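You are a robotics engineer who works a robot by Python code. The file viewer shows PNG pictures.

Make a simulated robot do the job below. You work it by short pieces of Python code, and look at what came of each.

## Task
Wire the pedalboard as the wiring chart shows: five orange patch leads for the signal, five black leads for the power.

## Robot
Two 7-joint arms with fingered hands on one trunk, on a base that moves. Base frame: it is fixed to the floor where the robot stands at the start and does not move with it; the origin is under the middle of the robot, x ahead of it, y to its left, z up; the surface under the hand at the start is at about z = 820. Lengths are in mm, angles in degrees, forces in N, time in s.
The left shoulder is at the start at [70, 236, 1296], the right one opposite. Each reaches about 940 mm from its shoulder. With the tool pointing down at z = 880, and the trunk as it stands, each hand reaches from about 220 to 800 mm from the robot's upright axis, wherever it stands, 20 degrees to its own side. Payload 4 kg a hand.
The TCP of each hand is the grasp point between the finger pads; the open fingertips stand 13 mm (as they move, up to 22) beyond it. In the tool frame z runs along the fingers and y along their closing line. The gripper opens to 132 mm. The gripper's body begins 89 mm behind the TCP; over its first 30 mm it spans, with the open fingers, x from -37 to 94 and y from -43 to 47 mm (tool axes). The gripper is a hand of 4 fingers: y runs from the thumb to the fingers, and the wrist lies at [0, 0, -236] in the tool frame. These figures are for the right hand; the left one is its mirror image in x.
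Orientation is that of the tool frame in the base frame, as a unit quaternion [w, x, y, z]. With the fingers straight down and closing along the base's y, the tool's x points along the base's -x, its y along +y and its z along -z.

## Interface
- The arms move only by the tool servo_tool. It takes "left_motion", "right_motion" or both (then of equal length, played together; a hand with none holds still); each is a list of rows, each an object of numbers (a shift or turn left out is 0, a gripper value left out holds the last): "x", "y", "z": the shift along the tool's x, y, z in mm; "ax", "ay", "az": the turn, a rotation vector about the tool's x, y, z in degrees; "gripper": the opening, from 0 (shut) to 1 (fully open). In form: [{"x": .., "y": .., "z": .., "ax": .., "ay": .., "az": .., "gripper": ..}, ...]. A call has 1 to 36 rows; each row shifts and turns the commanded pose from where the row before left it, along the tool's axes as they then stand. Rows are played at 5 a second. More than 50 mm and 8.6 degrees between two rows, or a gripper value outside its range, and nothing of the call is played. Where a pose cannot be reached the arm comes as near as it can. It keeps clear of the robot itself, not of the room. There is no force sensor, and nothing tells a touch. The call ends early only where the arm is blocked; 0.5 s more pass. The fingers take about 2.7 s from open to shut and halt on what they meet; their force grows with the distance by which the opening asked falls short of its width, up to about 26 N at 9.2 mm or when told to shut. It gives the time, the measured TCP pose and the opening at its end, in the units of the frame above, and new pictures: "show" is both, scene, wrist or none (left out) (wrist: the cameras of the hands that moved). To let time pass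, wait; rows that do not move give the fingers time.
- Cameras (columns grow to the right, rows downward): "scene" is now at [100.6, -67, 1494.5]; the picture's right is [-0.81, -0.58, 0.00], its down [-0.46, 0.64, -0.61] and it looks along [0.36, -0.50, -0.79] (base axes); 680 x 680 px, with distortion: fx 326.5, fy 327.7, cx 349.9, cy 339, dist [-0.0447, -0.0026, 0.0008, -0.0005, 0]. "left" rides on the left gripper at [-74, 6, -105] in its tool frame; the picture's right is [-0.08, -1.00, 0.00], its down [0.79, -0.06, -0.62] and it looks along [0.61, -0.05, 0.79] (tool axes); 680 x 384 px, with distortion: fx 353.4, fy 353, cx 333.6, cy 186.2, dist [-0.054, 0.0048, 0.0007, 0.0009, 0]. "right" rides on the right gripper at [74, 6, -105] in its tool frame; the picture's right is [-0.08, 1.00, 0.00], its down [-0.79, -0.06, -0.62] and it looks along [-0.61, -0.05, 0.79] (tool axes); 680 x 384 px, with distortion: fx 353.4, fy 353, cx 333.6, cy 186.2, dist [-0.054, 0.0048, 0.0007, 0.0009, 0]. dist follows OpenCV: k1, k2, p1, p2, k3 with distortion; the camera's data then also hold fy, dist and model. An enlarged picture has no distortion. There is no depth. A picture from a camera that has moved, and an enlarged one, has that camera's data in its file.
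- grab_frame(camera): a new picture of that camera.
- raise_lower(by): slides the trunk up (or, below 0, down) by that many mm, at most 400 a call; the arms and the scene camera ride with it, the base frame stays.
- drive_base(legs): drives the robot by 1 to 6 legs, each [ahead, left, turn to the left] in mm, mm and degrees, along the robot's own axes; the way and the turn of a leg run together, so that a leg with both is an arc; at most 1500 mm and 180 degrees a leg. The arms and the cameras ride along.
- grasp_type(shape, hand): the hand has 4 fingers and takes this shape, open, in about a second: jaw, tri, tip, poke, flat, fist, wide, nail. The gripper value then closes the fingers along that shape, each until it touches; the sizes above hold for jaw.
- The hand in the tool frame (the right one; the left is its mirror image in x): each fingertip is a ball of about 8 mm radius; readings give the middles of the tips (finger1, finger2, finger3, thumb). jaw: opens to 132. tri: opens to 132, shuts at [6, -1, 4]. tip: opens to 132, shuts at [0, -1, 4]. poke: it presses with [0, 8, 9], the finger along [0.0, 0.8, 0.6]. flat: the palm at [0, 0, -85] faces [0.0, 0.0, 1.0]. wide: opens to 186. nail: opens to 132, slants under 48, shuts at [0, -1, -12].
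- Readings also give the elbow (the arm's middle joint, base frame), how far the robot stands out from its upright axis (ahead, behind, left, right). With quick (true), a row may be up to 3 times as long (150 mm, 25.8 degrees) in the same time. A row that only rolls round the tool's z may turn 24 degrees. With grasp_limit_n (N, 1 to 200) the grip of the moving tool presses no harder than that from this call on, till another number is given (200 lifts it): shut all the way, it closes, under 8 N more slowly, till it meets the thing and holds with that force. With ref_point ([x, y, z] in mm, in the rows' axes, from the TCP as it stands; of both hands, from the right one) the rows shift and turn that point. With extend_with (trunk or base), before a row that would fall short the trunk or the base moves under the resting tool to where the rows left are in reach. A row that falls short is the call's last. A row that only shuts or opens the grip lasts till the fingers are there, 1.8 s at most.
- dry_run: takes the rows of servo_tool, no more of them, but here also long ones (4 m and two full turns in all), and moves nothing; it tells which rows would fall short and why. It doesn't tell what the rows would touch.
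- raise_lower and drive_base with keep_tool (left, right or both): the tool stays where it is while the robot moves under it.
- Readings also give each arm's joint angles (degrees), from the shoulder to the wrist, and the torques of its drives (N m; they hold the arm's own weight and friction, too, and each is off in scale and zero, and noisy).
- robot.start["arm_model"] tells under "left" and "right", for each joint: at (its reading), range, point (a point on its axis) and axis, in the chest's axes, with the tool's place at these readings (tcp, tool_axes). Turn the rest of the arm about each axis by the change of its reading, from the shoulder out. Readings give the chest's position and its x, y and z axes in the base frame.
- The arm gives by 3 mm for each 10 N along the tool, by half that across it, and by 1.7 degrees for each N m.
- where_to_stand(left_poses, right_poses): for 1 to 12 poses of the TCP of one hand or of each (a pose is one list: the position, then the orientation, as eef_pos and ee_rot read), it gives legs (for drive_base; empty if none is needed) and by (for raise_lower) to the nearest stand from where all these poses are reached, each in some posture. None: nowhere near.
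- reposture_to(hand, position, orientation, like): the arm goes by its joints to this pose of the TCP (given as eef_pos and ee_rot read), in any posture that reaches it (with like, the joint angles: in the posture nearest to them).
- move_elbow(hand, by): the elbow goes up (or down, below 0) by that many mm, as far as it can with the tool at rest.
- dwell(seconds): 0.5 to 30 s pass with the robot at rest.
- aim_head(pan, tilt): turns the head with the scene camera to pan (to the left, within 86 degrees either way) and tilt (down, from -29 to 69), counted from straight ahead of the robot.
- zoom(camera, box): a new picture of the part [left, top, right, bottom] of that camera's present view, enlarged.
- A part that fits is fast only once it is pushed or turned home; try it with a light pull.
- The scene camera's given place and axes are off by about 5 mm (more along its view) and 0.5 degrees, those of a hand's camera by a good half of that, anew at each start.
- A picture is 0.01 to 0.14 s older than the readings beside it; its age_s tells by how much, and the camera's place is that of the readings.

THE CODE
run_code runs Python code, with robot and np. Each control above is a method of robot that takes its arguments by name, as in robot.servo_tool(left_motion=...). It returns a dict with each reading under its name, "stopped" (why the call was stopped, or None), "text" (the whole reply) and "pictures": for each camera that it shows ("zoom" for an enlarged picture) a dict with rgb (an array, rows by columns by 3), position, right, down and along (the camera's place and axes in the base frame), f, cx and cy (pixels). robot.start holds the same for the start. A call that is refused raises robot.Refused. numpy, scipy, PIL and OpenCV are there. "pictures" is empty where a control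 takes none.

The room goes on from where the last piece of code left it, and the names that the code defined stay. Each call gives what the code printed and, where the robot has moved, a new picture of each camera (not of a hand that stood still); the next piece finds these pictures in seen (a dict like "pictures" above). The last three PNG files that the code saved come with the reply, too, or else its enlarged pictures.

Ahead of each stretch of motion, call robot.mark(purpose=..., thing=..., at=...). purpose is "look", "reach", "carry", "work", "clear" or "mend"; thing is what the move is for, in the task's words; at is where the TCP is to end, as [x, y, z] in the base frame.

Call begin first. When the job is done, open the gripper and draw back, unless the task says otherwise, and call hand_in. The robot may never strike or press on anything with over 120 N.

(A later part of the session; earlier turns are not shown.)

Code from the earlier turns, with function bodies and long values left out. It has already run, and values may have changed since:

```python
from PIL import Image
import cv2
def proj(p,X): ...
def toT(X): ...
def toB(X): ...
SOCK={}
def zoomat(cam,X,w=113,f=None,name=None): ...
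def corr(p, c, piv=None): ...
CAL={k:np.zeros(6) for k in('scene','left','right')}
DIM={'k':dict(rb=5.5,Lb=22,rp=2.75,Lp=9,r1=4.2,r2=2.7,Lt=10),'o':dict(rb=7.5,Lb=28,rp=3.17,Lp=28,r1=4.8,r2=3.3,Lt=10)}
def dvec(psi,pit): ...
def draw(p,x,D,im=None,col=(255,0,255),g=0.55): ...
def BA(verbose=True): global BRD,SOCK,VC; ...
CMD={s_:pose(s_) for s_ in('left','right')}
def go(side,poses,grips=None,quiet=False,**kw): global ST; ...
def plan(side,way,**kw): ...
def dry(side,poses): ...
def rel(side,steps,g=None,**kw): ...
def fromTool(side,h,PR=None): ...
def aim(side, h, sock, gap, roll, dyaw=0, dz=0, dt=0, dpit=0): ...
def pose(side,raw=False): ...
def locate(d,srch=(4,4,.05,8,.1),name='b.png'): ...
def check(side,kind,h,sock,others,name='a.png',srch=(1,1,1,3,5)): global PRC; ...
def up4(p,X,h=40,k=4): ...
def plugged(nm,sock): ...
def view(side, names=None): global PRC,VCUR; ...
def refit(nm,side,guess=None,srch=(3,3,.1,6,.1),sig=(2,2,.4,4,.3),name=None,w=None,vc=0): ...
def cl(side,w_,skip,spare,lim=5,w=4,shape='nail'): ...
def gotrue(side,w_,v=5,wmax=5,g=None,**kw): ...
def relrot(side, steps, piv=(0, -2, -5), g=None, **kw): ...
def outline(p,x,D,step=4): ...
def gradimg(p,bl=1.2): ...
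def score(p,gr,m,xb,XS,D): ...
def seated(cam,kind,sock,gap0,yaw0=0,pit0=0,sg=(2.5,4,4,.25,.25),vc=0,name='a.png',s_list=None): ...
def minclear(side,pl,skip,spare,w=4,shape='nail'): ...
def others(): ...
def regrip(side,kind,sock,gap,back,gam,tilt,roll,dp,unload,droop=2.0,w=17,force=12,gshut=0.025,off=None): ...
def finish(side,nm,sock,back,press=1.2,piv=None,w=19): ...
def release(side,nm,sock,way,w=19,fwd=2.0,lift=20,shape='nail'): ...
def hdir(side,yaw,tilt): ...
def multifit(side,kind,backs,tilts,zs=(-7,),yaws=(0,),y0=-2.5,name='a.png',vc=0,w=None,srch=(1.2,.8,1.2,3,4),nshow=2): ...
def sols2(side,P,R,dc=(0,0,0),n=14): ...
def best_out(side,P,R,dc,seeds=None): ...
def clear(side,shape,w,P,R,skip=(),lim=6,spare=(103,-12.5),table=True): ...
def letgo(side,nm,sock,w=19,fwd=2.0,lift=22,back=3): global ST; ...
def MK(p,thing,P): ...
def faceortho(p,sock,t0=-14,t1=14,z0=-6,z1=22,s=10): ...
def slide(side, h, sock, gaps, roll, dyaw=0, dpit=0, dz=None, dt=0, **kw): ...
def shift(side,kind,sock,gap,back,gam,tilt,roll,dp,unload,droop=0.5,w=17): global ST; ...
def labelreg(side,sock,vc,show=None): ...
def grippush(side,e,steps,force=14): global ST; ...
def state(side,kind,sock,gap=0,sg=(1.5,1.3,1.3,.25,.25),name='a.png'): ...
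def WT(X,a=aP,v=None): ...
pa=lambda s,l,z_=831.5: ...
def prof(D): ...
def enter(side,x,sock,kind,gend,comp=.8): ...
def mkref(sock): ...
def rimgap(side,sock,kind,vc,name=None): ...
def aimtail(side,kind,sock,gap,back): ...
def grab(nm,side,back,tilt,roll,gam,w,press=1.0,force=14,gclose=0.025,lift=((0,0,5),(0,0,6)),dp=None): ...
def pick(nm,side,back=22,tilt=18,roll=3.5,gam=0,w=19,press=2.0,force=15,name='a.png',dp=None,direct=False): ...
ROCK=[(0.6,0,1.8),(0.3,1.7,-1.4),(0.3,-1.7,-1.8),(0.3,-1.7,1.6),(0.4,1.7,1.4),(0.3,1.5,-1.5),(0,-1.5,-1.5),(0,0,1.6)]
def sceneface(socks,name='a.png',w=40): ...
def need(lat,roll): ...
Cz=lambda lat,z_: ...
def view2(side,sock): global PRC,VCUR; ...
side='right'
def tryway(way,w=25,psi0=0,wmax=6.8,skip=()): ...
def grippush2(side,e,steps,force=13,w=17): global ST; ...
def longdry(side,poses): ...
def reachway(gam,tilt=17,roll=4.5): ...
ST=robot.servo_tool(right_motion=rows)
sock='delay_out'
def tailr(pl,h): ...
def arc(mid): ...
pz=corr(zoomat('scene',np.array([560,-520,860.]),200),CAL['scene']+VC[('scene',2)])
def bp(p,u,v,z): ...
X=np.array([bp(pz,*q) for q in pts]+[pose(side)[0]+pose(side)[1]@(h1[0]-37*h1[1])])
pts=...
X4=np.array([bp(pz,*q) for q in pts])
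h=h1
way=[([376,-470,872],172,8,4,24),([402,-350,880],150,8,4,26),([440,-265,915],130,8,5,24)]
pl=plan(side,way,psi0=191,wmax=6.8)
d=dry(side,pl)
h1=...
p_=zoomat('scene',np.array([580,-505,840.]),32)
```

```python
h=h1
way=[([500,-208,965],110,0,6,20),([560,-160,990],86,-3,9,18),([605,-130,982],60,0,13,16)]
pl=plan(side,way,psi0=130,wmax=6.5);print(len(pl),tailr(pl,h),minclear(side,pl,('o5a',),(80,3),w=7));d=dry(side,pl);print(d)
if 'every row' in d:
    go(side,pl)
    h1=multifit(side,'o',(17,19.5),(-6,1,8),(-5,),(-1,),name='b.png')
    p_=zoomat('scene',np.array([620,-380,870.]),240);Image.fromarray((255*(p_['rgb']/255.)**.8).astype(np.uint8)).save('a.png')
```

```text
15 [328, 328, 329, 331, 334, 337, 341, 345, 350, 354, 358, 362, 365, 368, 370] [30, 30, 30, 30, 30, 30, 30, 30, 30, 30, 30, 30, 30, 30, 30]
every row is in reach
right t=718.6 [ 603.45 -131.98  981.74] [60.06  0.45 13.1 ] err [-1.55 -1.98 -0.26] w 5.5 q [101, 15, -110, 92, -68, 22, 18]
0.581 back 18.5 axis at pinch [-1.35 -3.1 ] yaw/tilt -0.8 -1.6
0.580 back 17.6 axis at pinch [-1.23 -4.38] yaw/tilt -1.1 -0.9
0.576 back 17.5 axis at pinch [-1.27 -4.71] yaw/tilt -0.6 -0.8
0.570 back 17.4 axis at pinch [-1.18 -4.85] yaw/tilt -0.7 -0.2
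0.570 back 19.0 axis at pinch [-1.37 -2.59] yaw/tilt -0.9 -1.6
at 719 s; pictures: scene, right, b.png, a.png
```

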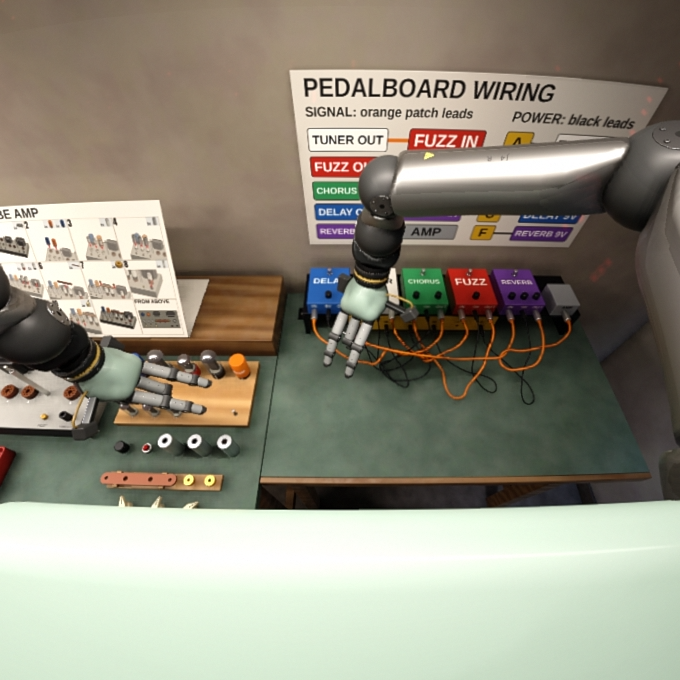

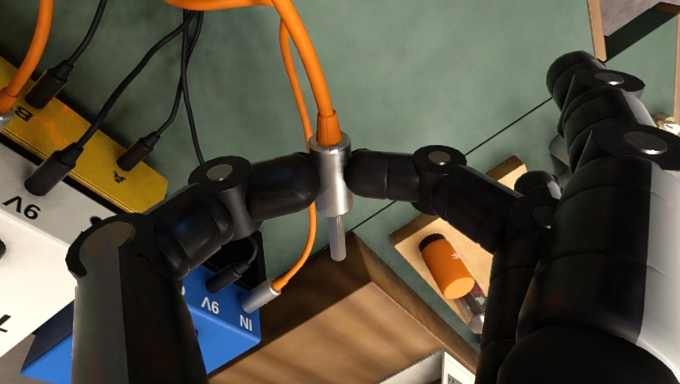

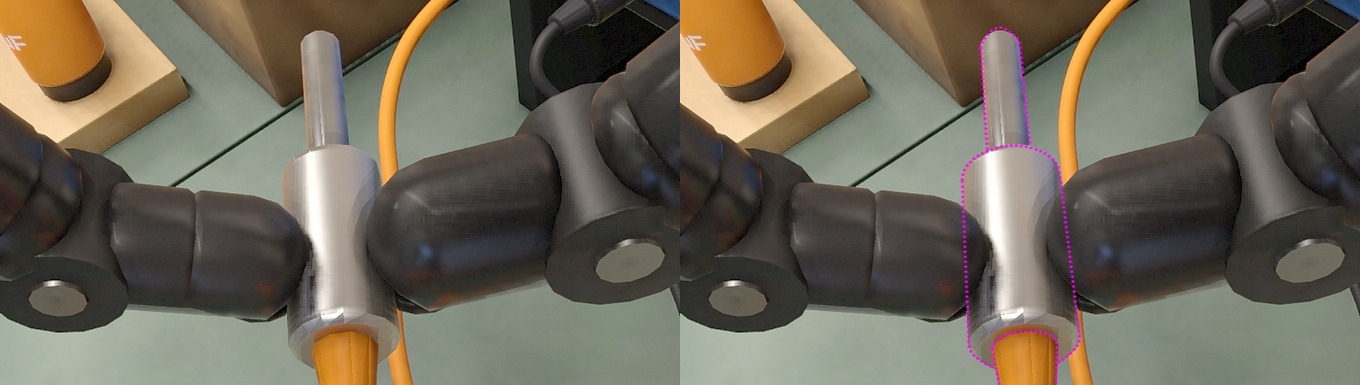

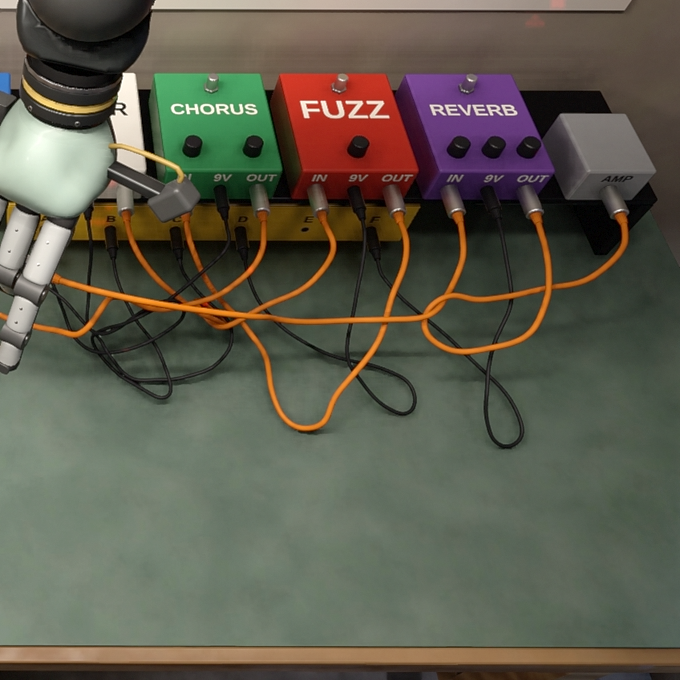

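```python
h=(h1[0],h1[1]);print(ST['right_fingertips'])
d_=hdir(side,-.8,0);h_=(np.array([0,-1.3,-4.2])+17.8*d_,d_)
for roll in (24,26,28,30,32):
    print(roll,[cl(side,aim(side,h_,sock,g_,roll),('o5a',),(78,3.5),lim=8,w=6) for g_ in (32,10)])
w_=aim(side,h_,sock,43,28);print(w_)
way=[([640,-112,955],32,0,20,14),(w_[0]+[-14,-1,10],w_[1]+9,w_[2],26,10),(w_[0]-[.5,-2,-.3],*w_[1:],6)]
pl=plan(side,way,psi0=60,wmax=6.0);print(len(pl),tailr(pl,h),minclear(side,pl,('o5a',),(78,3.5),w=6));d=dry(side,pl);print(d)
```

```text
[[22.9, 78.2, 3.6], [0.4, 10.1, -9.7], [-22.5, 77.2, 3.5], [0.1, -14.2, -12.9]]
24 [{}, {'front/pedals': -1.8, 'tprox/k2b': 7.1, 'tmid/k2b': 7.6}]
26 [{}, {'front/pedals': -0.8, 'tprox/k2b': 5.3, 'tmid/k2b': 5.8}]
28 [{}, {'front/pedals': 0.9, 'tprox/k2b': 3.6, 'tmid/k2b': 4.1}]
30 [{}, {'tprox/k2b': 2.2, 'tmid/k2b': 2.7, 'front/pedals': 2.9}]
32 [{}, {'tprox/k2b': 1.1, 'tmid/k2b': 1.6, 'front/pedals': 5.1}]
(array([677.03, -95.39, 918.01]), np.float64(0.5523173894265645), np.float64(0.4253990983521989), 28)
13 [370, 372, 374, 377, 380, 384, 388, 392, 397, 399, 401, 402, 403] [30, 30, 30, 30, 30, 30, 30, 30, 30, 28.1, 26.0, 23.4, 20.5]
every row is in reach
at 719 s; pictures: scene
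```

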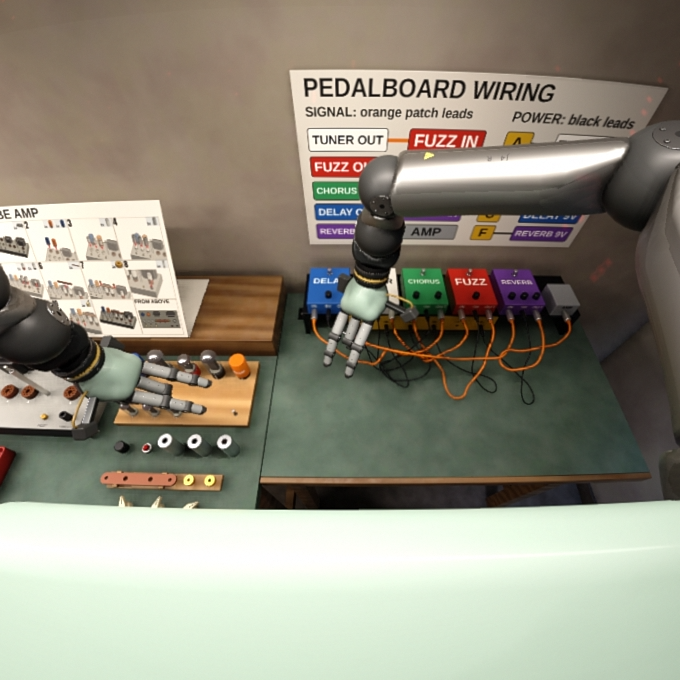

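```python
go(side,pl)
h=multifit(side,'o',(16.5,19),(-10,-3,4,10),(-4,),(-1,4),name=None)
h,x=check(side,'o',h,sock,others());print(ST['right_fingertips'])
p_=zoomat('scene',np.array([650,-380,890.]),240);Image.fromarray((255*(p_['rgb']/255.)**.8).astype(np.uint8)).save('b.png')
```

```text
right t=721.6 [676.98 -96.2  919.11] [ 0.31  0.46 28.53] err [ 0.45 -2.81  0.8 ] w 5.3 q [82, 25, -99, 86, -52, 7, 61]
0.580 back 18.1 axis at pinch [-1.56 -3.8 ] yaw/tilt 2.9 3.5
0.574 back 18.4 axis at pinch [-1.68 -3.33] yaw/tilt 2.9 3.5
0.568 back 17.9 axis at pinch [-1.47 -4.14] yaw/tilt 2.9 4.0
0.566 back 18.4 axis at pinch [-1.6  -3.45] yaw/tilt 2.7 3.6
0.565 back 17.7 axis at pinch [-1.45 -4.42] yaw/tilt 2.7 4.0
h [-17.92  -0.62  -3.07] yaw/tilt 3.0 3.0 | tip [-13.16   2.03   0.16] front [-42.47  -0.24   0.56] yaw,pitch 4.4 -0.8 obs 2 true-cmd [ 0.89 -3.49  0.83]
[[22.9, 78.2, 3.6], [0.4, 10.1, -9.7], [-22.5, 77.2, 3.5], [0.2, -13.9, -12.8]]
at 722 s; pictures: scene, right, a.png, b.png
```

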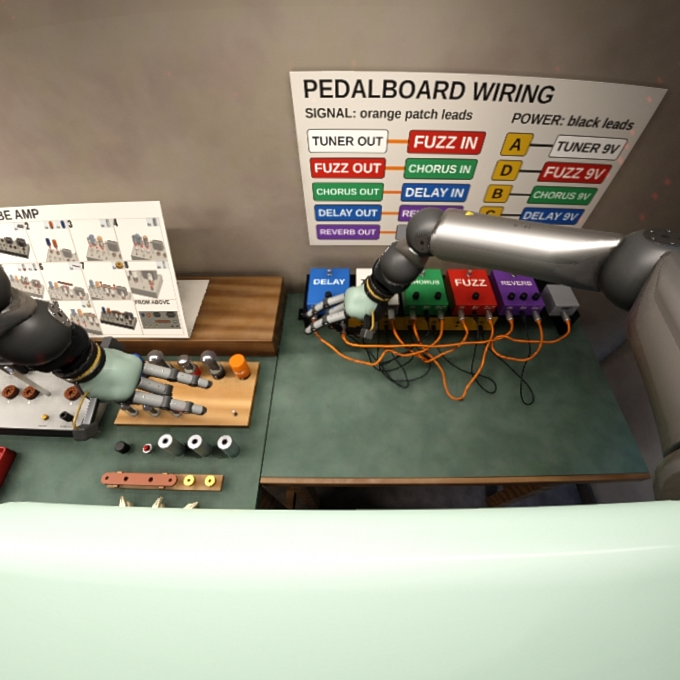

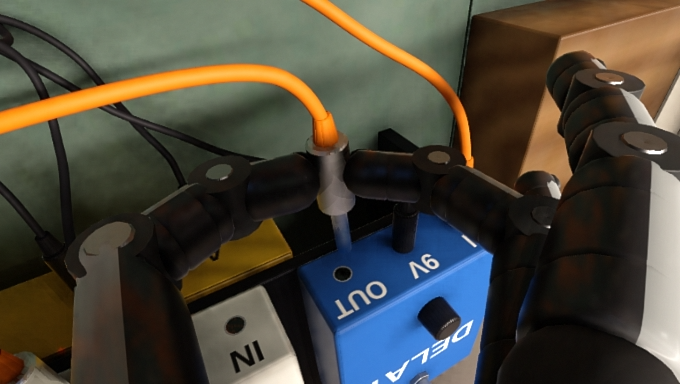

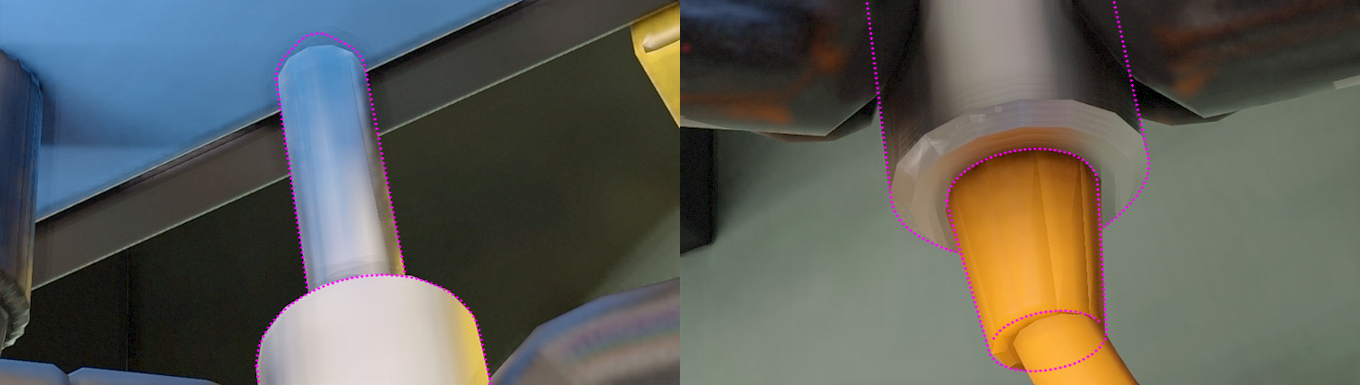

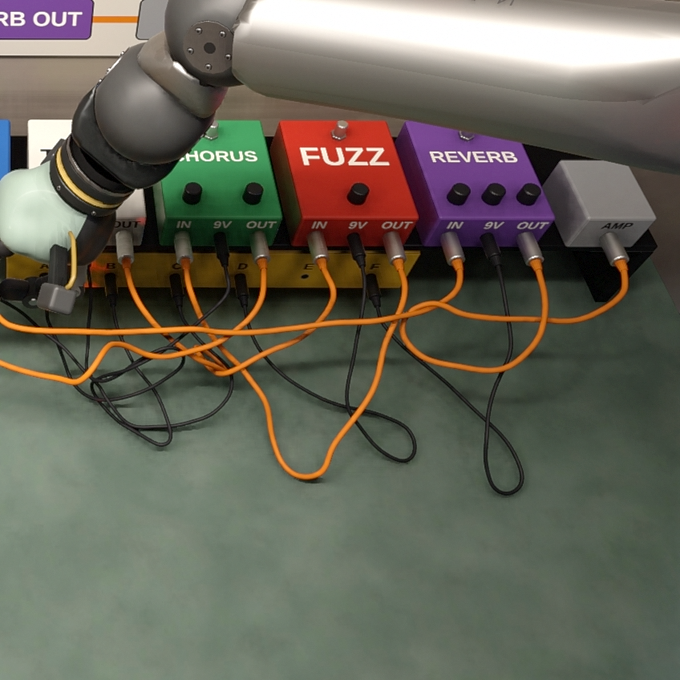

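```python
d_=hdir(side,2.9,4.1);h=(np.array([0,-1.5,-4.1])+17.9*d_,d_)
MK('work','orange plug into DELAY OUT',aim(side,h,sock,12,27)[0])
gotrue(side,aim(side,h,sock,32.7,27),v=4,wmax=3)
h1,x=check(side,'o',h,sock,others(),srch=(.5,.4,.5,1.5,2));tq0=np.array(ST[side+'_joint torques']);view2(side,sock)
for hh in (h,h1):x=fromTool(side,hh,PRC);print('tip',x[:3]+29.4*dvec(x[3],x[4])-SOCK[sock],x[3:])
pz=corr(zoomat(side,SOCK[sock],113),CAL[side]+VCUR);im=draw(pz,x,DIM['o'])
for an in np.linspace(0,2*np.pi,40):
    uu=proj(pz,[toB(SOCK[sock]+3.9*np.array([0,np.cos(an),np.sin(an)]))])[0];cv2.circle(im,(int(uu[0]),int(uu[1])),1,(0,255,0),-1)
Image.fromarray(im[::-1,::-1]).save('b.png')
Image.fromarray(zoomat('scene',SOCK[sock]-[20,0,0],40)['rgb']).save('c.png')
```

```text
right t=722.5 [686.42 -94.98 917.87] [-3.47  2.89 26.88] err [-0.27 -3.07  0.56] w 5.6 q [82, 25, -98, 88, -52, 1, 65]
h [-17.7   -0.43  -2.51] yaw/tilt 3.6 5.2 | tip [-4.25  1.24 -0.21] front [-33.64   0.68   0.01] yaw,pitch 1.1 -0.4 obs 1 true-cmd [ 0.05 -3.11  0.97]
obs 0 label 0.96 (0.2, -0.9) true-cmd [ 0.14 -3.17  1.22]
tip [-4.04  0.35  0.57] [-0.34  0.23]
tip [-4.15  1.21  0.01] [ 0.75 -0.46]
at 723 s; pictures: scene, right, a.png, b.png, c.png
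```

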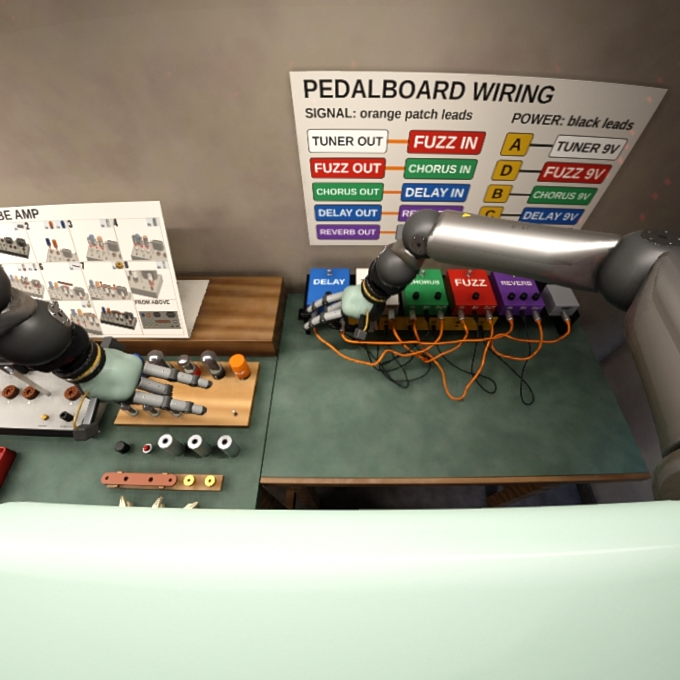

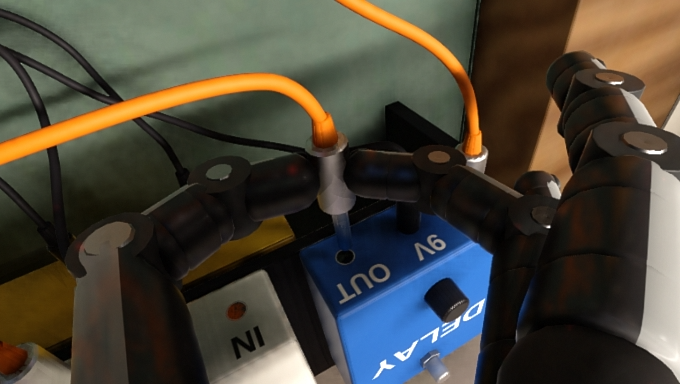

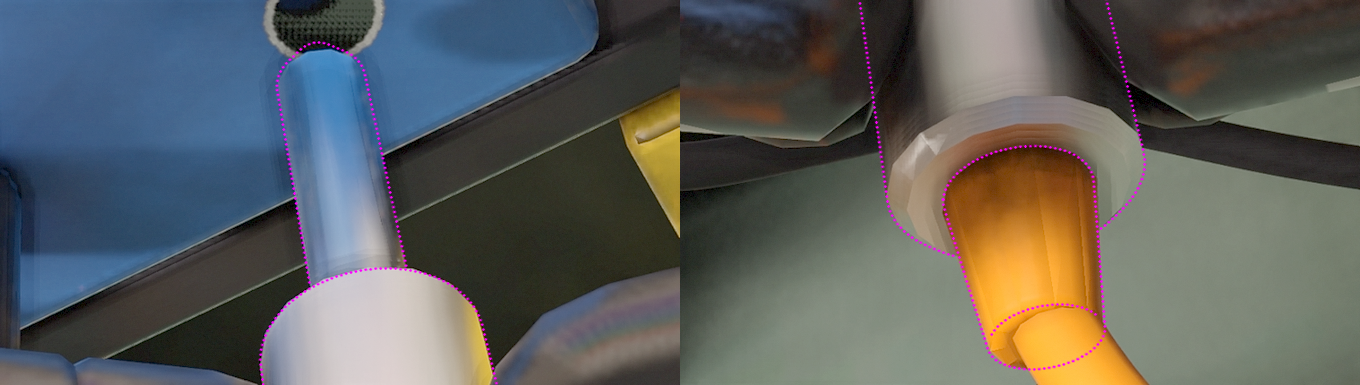

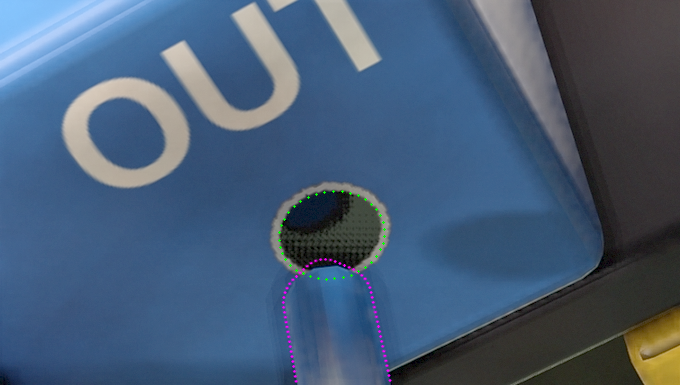

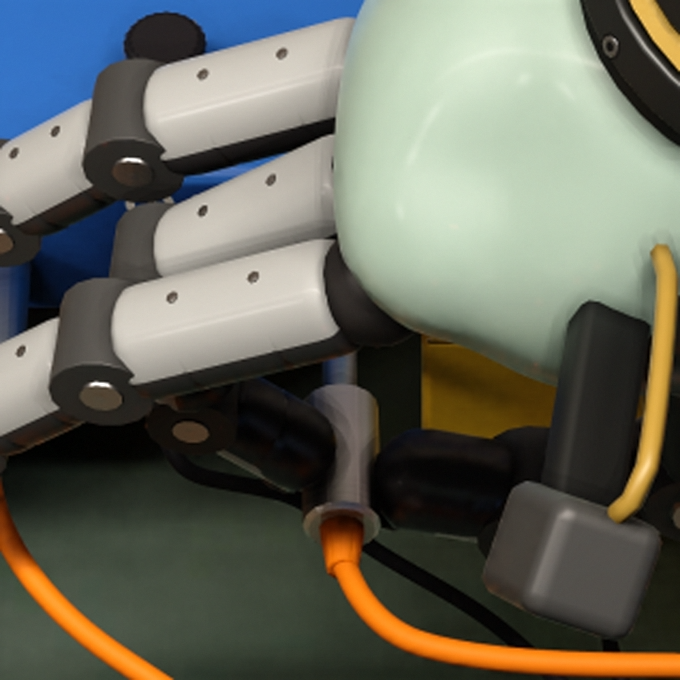

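```python
h=h1;x=fromTool(side,h,PRC);x[1]+=.05;x[2]-=.25
enter(side,x,sock,'o',11.0,comp=0.6)
x,y,im=state(side,'o',sock,14,sg=(2.5,1.5,1.5,.25,.25))
```

```text
right t=724.1 [707.14 -96.74 918.2 ] [-3.2   2.84 26.99] err [-2.1  -3.36  0.02] w 5.0 q [82, 23, -98, 82, -52, 4, 63]
push [ 2.7   0.82  0.15 -2.91  0.42 -0.82  0.  ]
obs 1 label 0.96 (0.0, -0.2) true-cmd [-2.15 -2.72 -0.06]
pinch [-31.65  -4.26   6.05]
delay_out gap 13.02 yaw 0.4 pitch 0.9 off [-0.17  0.14] score 0.28
at 724 s; pictures: scene, right, a.png
```

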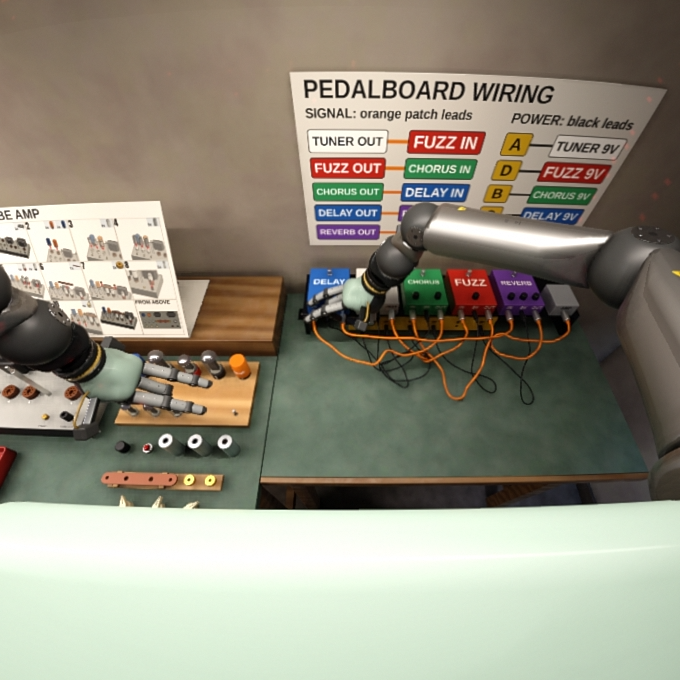

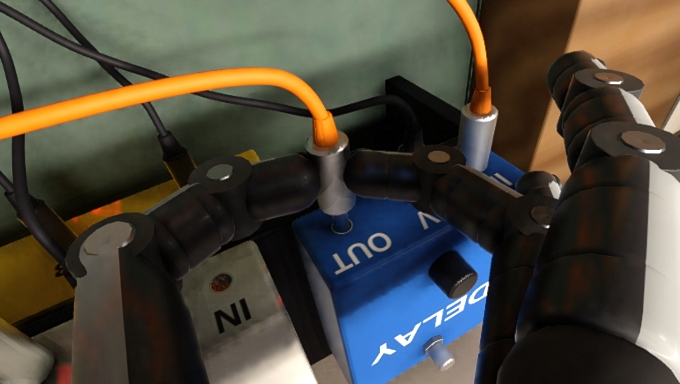

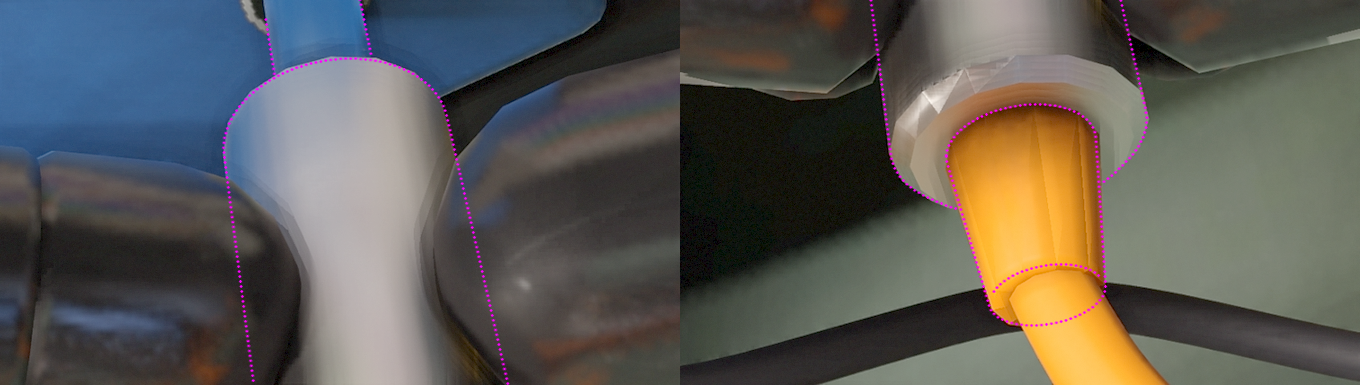

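```python
x,y,e=shift(side,'o',sock,13.0,34.5,0,14,31,np.array([0.2,-2.6,0.3]),(-2.2,0,0),w=19,droop=1.0)
x,y,e=aimtail(side,'o',sock,y[0],34.5)
```

```text
right t=726.6 [692.66 -91.62 911.67] [-0.42 14.05 31.24] err [-0.21 -3.15  0.11] w 19.3 q [77, 30, -98, 96, -42, -11, 62]
obs 1 true-cmd [ 0.04 -3.04  0.57]
delay_out gap 13.51 yaw 2.3 pitch 1.1 off [0.03 0.03] score 0.53
pinch [-47.68  -0.18  -0.76] tail - pinch [-0.3  -1.43 -0.18]
obs 1 label 0.97 (0.3, -0.3) true-cmd [ 0.19 -3.32  0.8 ]
delay_out gap 13.00 yaw 2.3 pitch 0.9 off [-0.2  -0.01] score 0.52
pinch [-47.53  -0.47  -0.52] tail - pinch [ 0.06 -1.34 -0.21] in tool [-0.19 -1.26 -0.48]
at 727 s; pictures: scene, right, a.png
```

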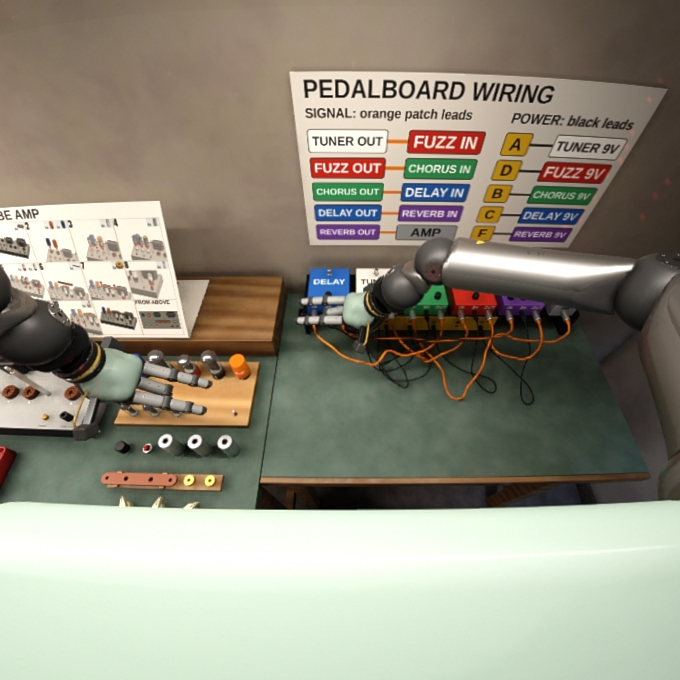

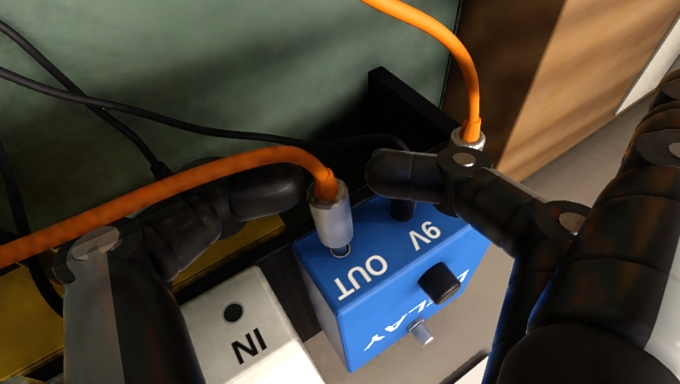

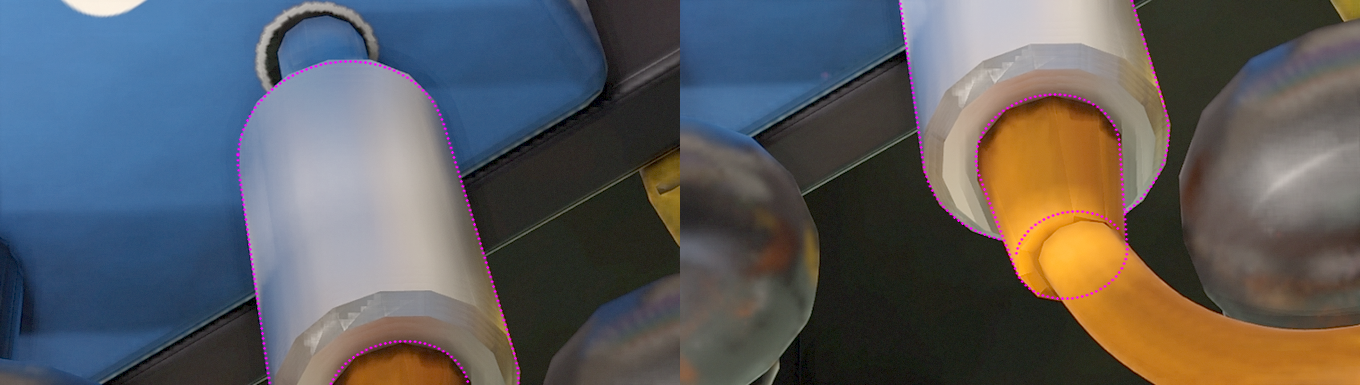

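```python
tq0=np.array(ST[side+'_joint torques'])
steps=[(2.6,1.2,.6),(4.0,.5,.1),(4.0,.1,.1),(3.6,.2,.1),(3.0,.3,.2),(2.6,.3,.2)]
P_=CMD[side][0]+np.sum(steps,0)+[2.0,-2,.9]
MK('work','orange plug into DELAY OUT',P_)
grippush(side,(-.2,-1.8,.8),steps+ROCK,force=13)
x,y,im=state(side,'o',sock,-.8,sg=(1,1,1,.25,.25));b0=rimgap(side,sock,'o',VCUR);Image.fromarray(b0).resize((560,600)).save('b.png')
```

```text
right t=730.2 [708.29 -91.7  911.77] [-0.51 13.68 31.17] err [-6.37 -4.02 -2.08] w 4.3 q [78, 28, -99, 91, -42, -8, 61]
push [ 6.3   2.73  2.75 -6.28  1.99 -2.16 -0.12]
obs 0 label 0.94 (-1.1, -0.3) true-cmd [-6.5  -2.95 -1.73]
pinch [-32.35   0.7   -0.72]
delay_out gap -1.17 yaw -0.1 pitch -0.1 off [-0.03  0.14] score 0.22
at 730 s; pictures: scene, right, a.png, b.png
```

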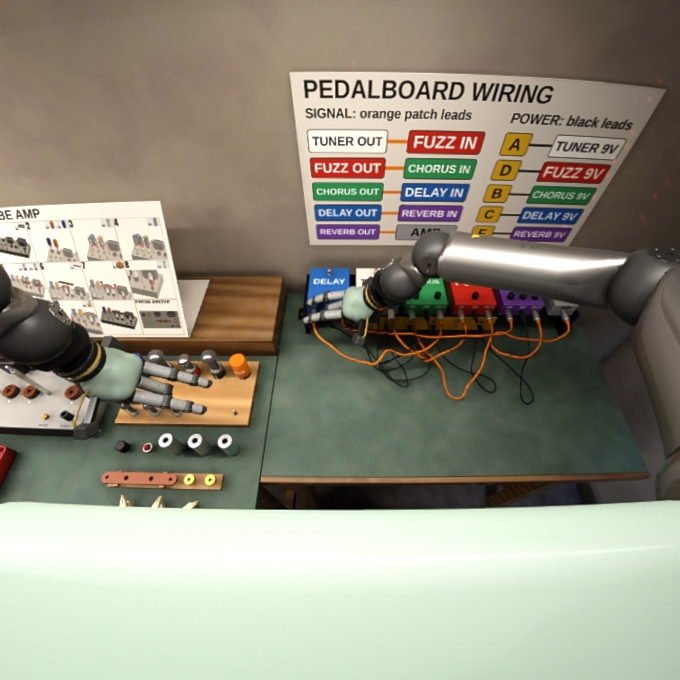

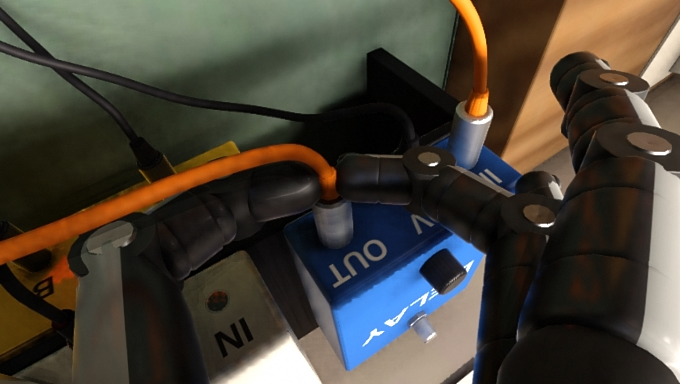

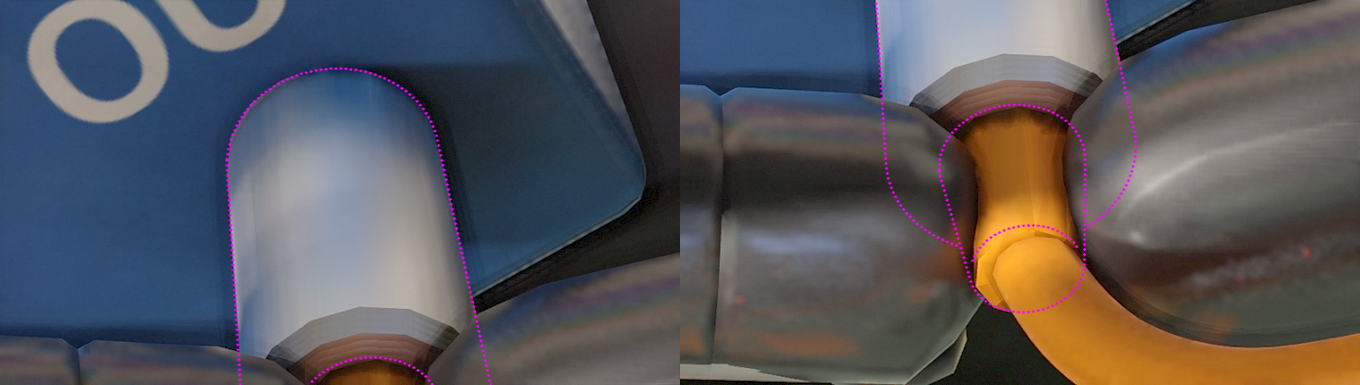

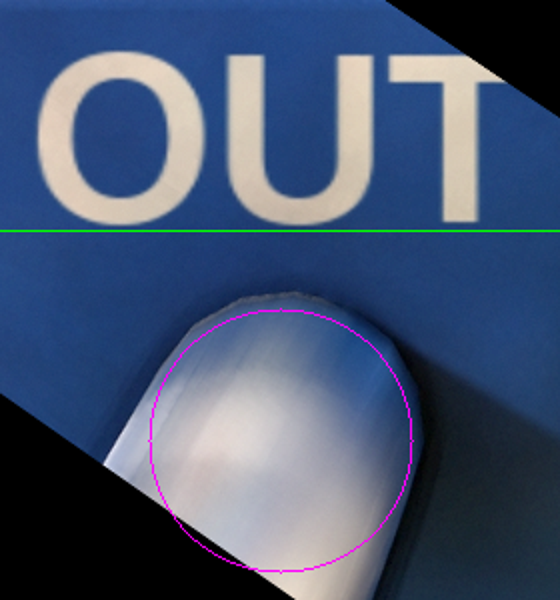

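```python
rel(side,[(0.9,-.6,1.2),(1.0,-.2,.7)]);print('push',np.array(ST[side+'_joint torques'])-tq0)
x,y,im=state(side,'o',sock,-1.2,sg=(1,1,1,.25,.25));b1=rimgap(side,sock,'o',VCUR);Image.fromarray(np.hstack([b0,b1])).resize((1120,600)).save('b.png')
```

```text
right t=730.8 [708.3  -91.83 912.07] [-0.51 13.56 31.11] err [-8.27 -3.35 -3.68] w 4.2 q [78, 28, -99, 91, -42, -8, 61]
push [ 8.85  3.28  4.08 -6.85  2.49 -2.4  -0.11]
obs 0 label 0.94 (-1.0, -0.4) true-cmd [-8.33 -2.37 -3.25]
pinch [-32.27   0.49  -0.34]
delay_out gap -1.45 yaw -0.3 pitch 0.3 off [-0.03  0.08] score 0.24
at 731 s; pictures: scene, a.png, b.png
```

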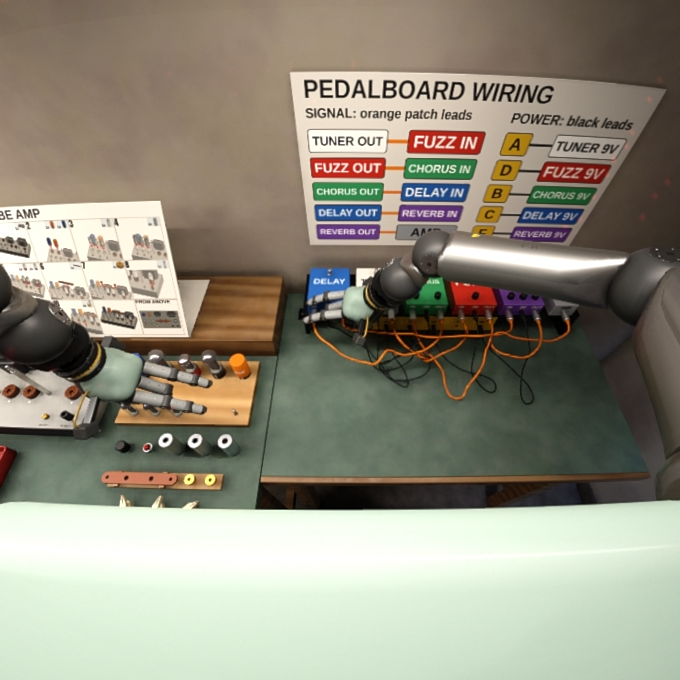

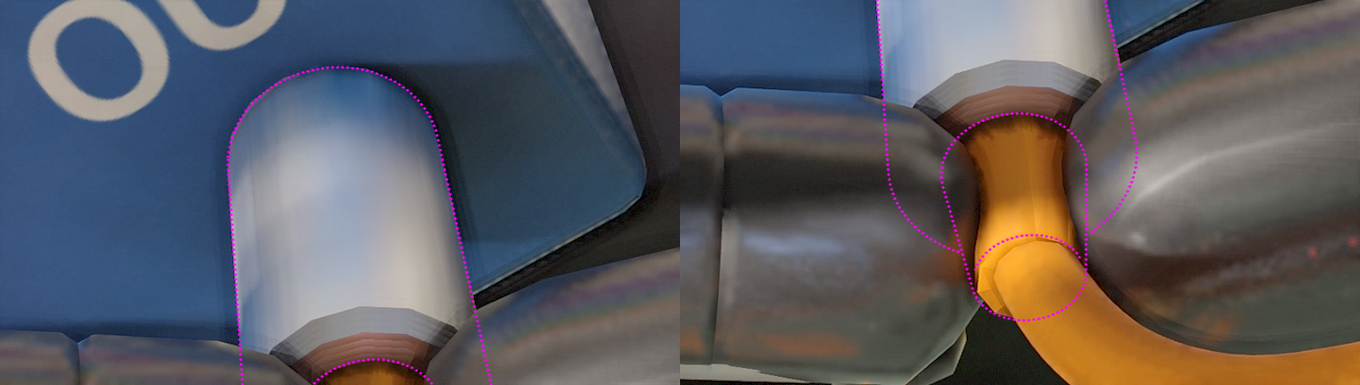

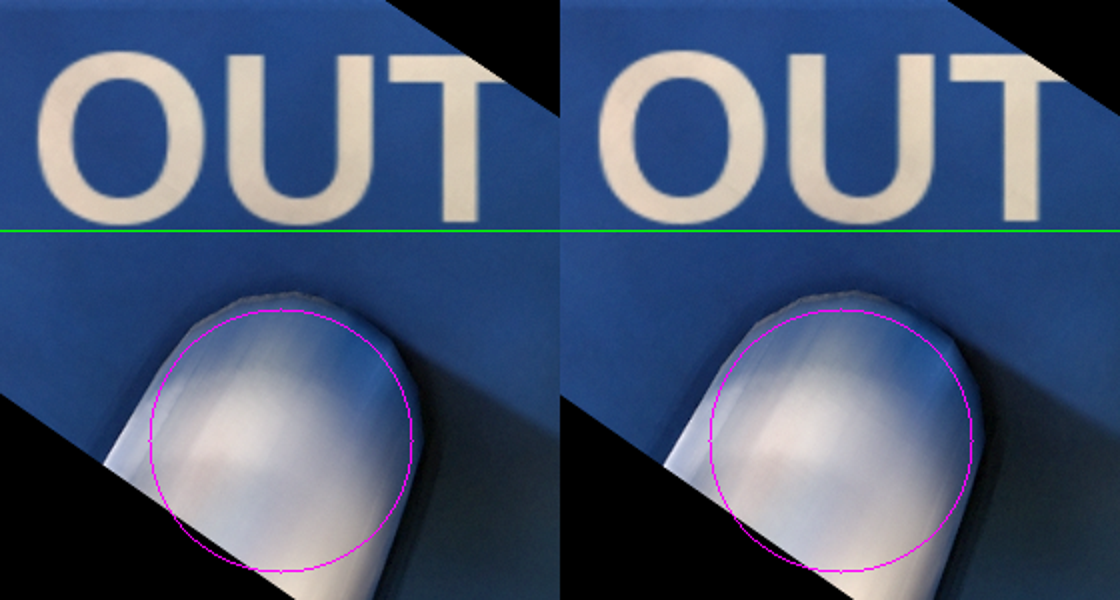

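```python
rel(side,[(-4.7,0,-1.7),(-4.4,0,-1.4)]);print('pull',np.array(ST[side+'_joint torques'])-tq0)
x,y,im=state(side,'o',sock,-1.2,sg=(1,1,1,.25,.25),name=None);b2=rimgap(side,sock,'o',VCUR)
if y[0]<-.9:
    letgo(side,'o5a',sock,w=19,fwd=0.6,lift=24,back=1)
    view2(side,sock);b3=rimgap(side,sock,'o',VCUR)
    Image.fromarray(np.hstack([b1,b2,b3])).resize((1680,600)).save('b.png')
else: Image.fromarray(np.hstack([b1,b2])).resize((1120,600)).save('b.png')
```

```text
right t=731.5 [706.85 -91.05 911.68] [-0.51 13.88 31.2 ] err [-0.62 -2.58 -0.97] w 3.4 q [78, 29, -99, 93, -42, -9, 62]
pull [ 1.97  1.14  0.64 -1.58  0.12 -0.44 -0.07]
obs 0 label 0.94 (0.7, -0.9) true-cmd [-0.17 -3.17 -0.27]
pinch [-33.27  -0.31  -0.48]
delay_out gap -1.72 yaw 0.5 pitch 0.1 off [-0.1  -0.05] score 0.26
right t=733.7 [ 702.31 -102.94  932.26] [-0.32 14.04 31.27] err [ 1.12 -2.51 -0.35] w 19.1 q [80, 31, -97, 96, -44, -8, 63]
obs 1 label 0.94 (-0.1, -0.4) true-cmd [ 1.19 -2.1  -0.12]
at 734 s; pictures: scene, right, b.png
```

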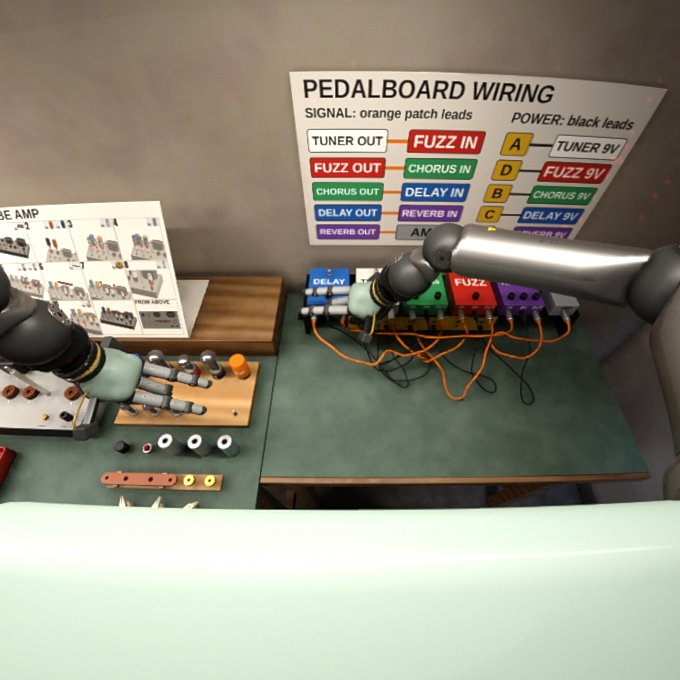

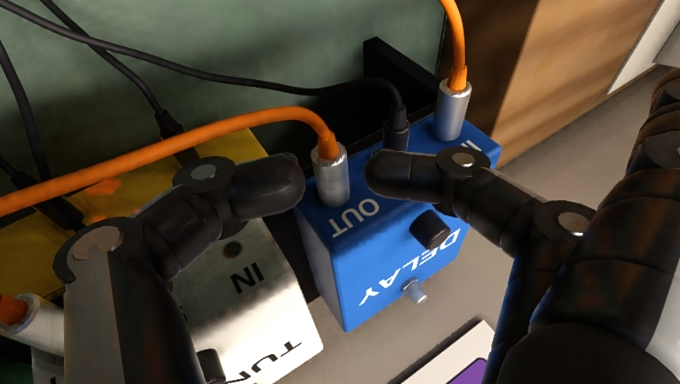

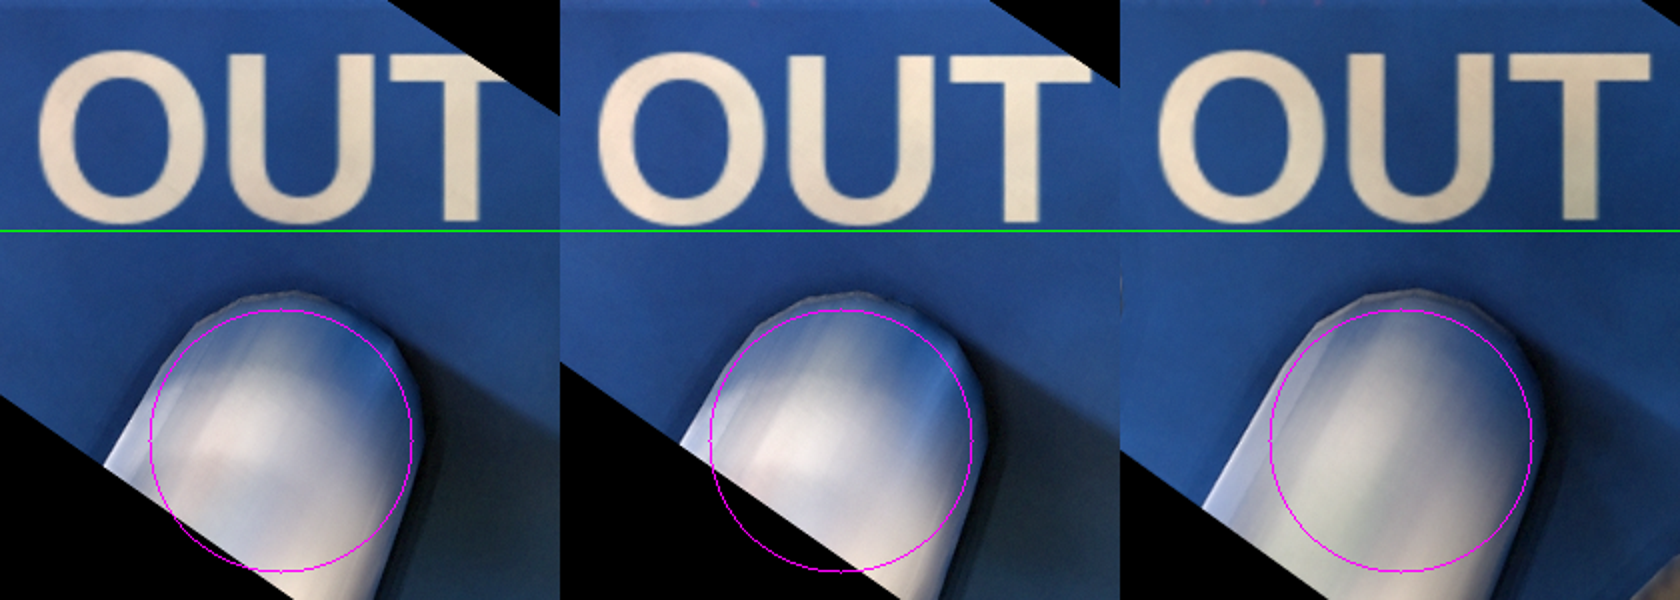

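```python
x,y,im=seated(side,'o','delay_in',0,0,0.5,sg=(1.5,1.5,1.5,.25,.25),vc=VCUR,s_list=(-4,-30),name='a.png')
Image.fromarray(np.hstack([rimgap(side,'delay_in','o',VCUR),rimgap(side,'delay_out','o',VCUR)])).resize((1120,600)).save('b.png')
print(CMD['left'],pose('left')[0],ST['left_joint angles'],ST['left_gripper_width'])
```

```text
delay_in gap -0.22 yaw -0.5 pitch 0.5 off [0.1  0.08] score 0.50
(array([470.87, 229.02, 998.51]), array([[ 1.  ,  0.  ,  0.09],
       [ 0.01, -1.  , -0.08],
       [ 0.09,  0.09, -0.99]])) [471.15 230.38 997.69] [80.2, 85.1, -80.4, 138.2, -83.6, -1.8, 53.3] 18.8
at 734 s; pictures: a.png, b.png
```

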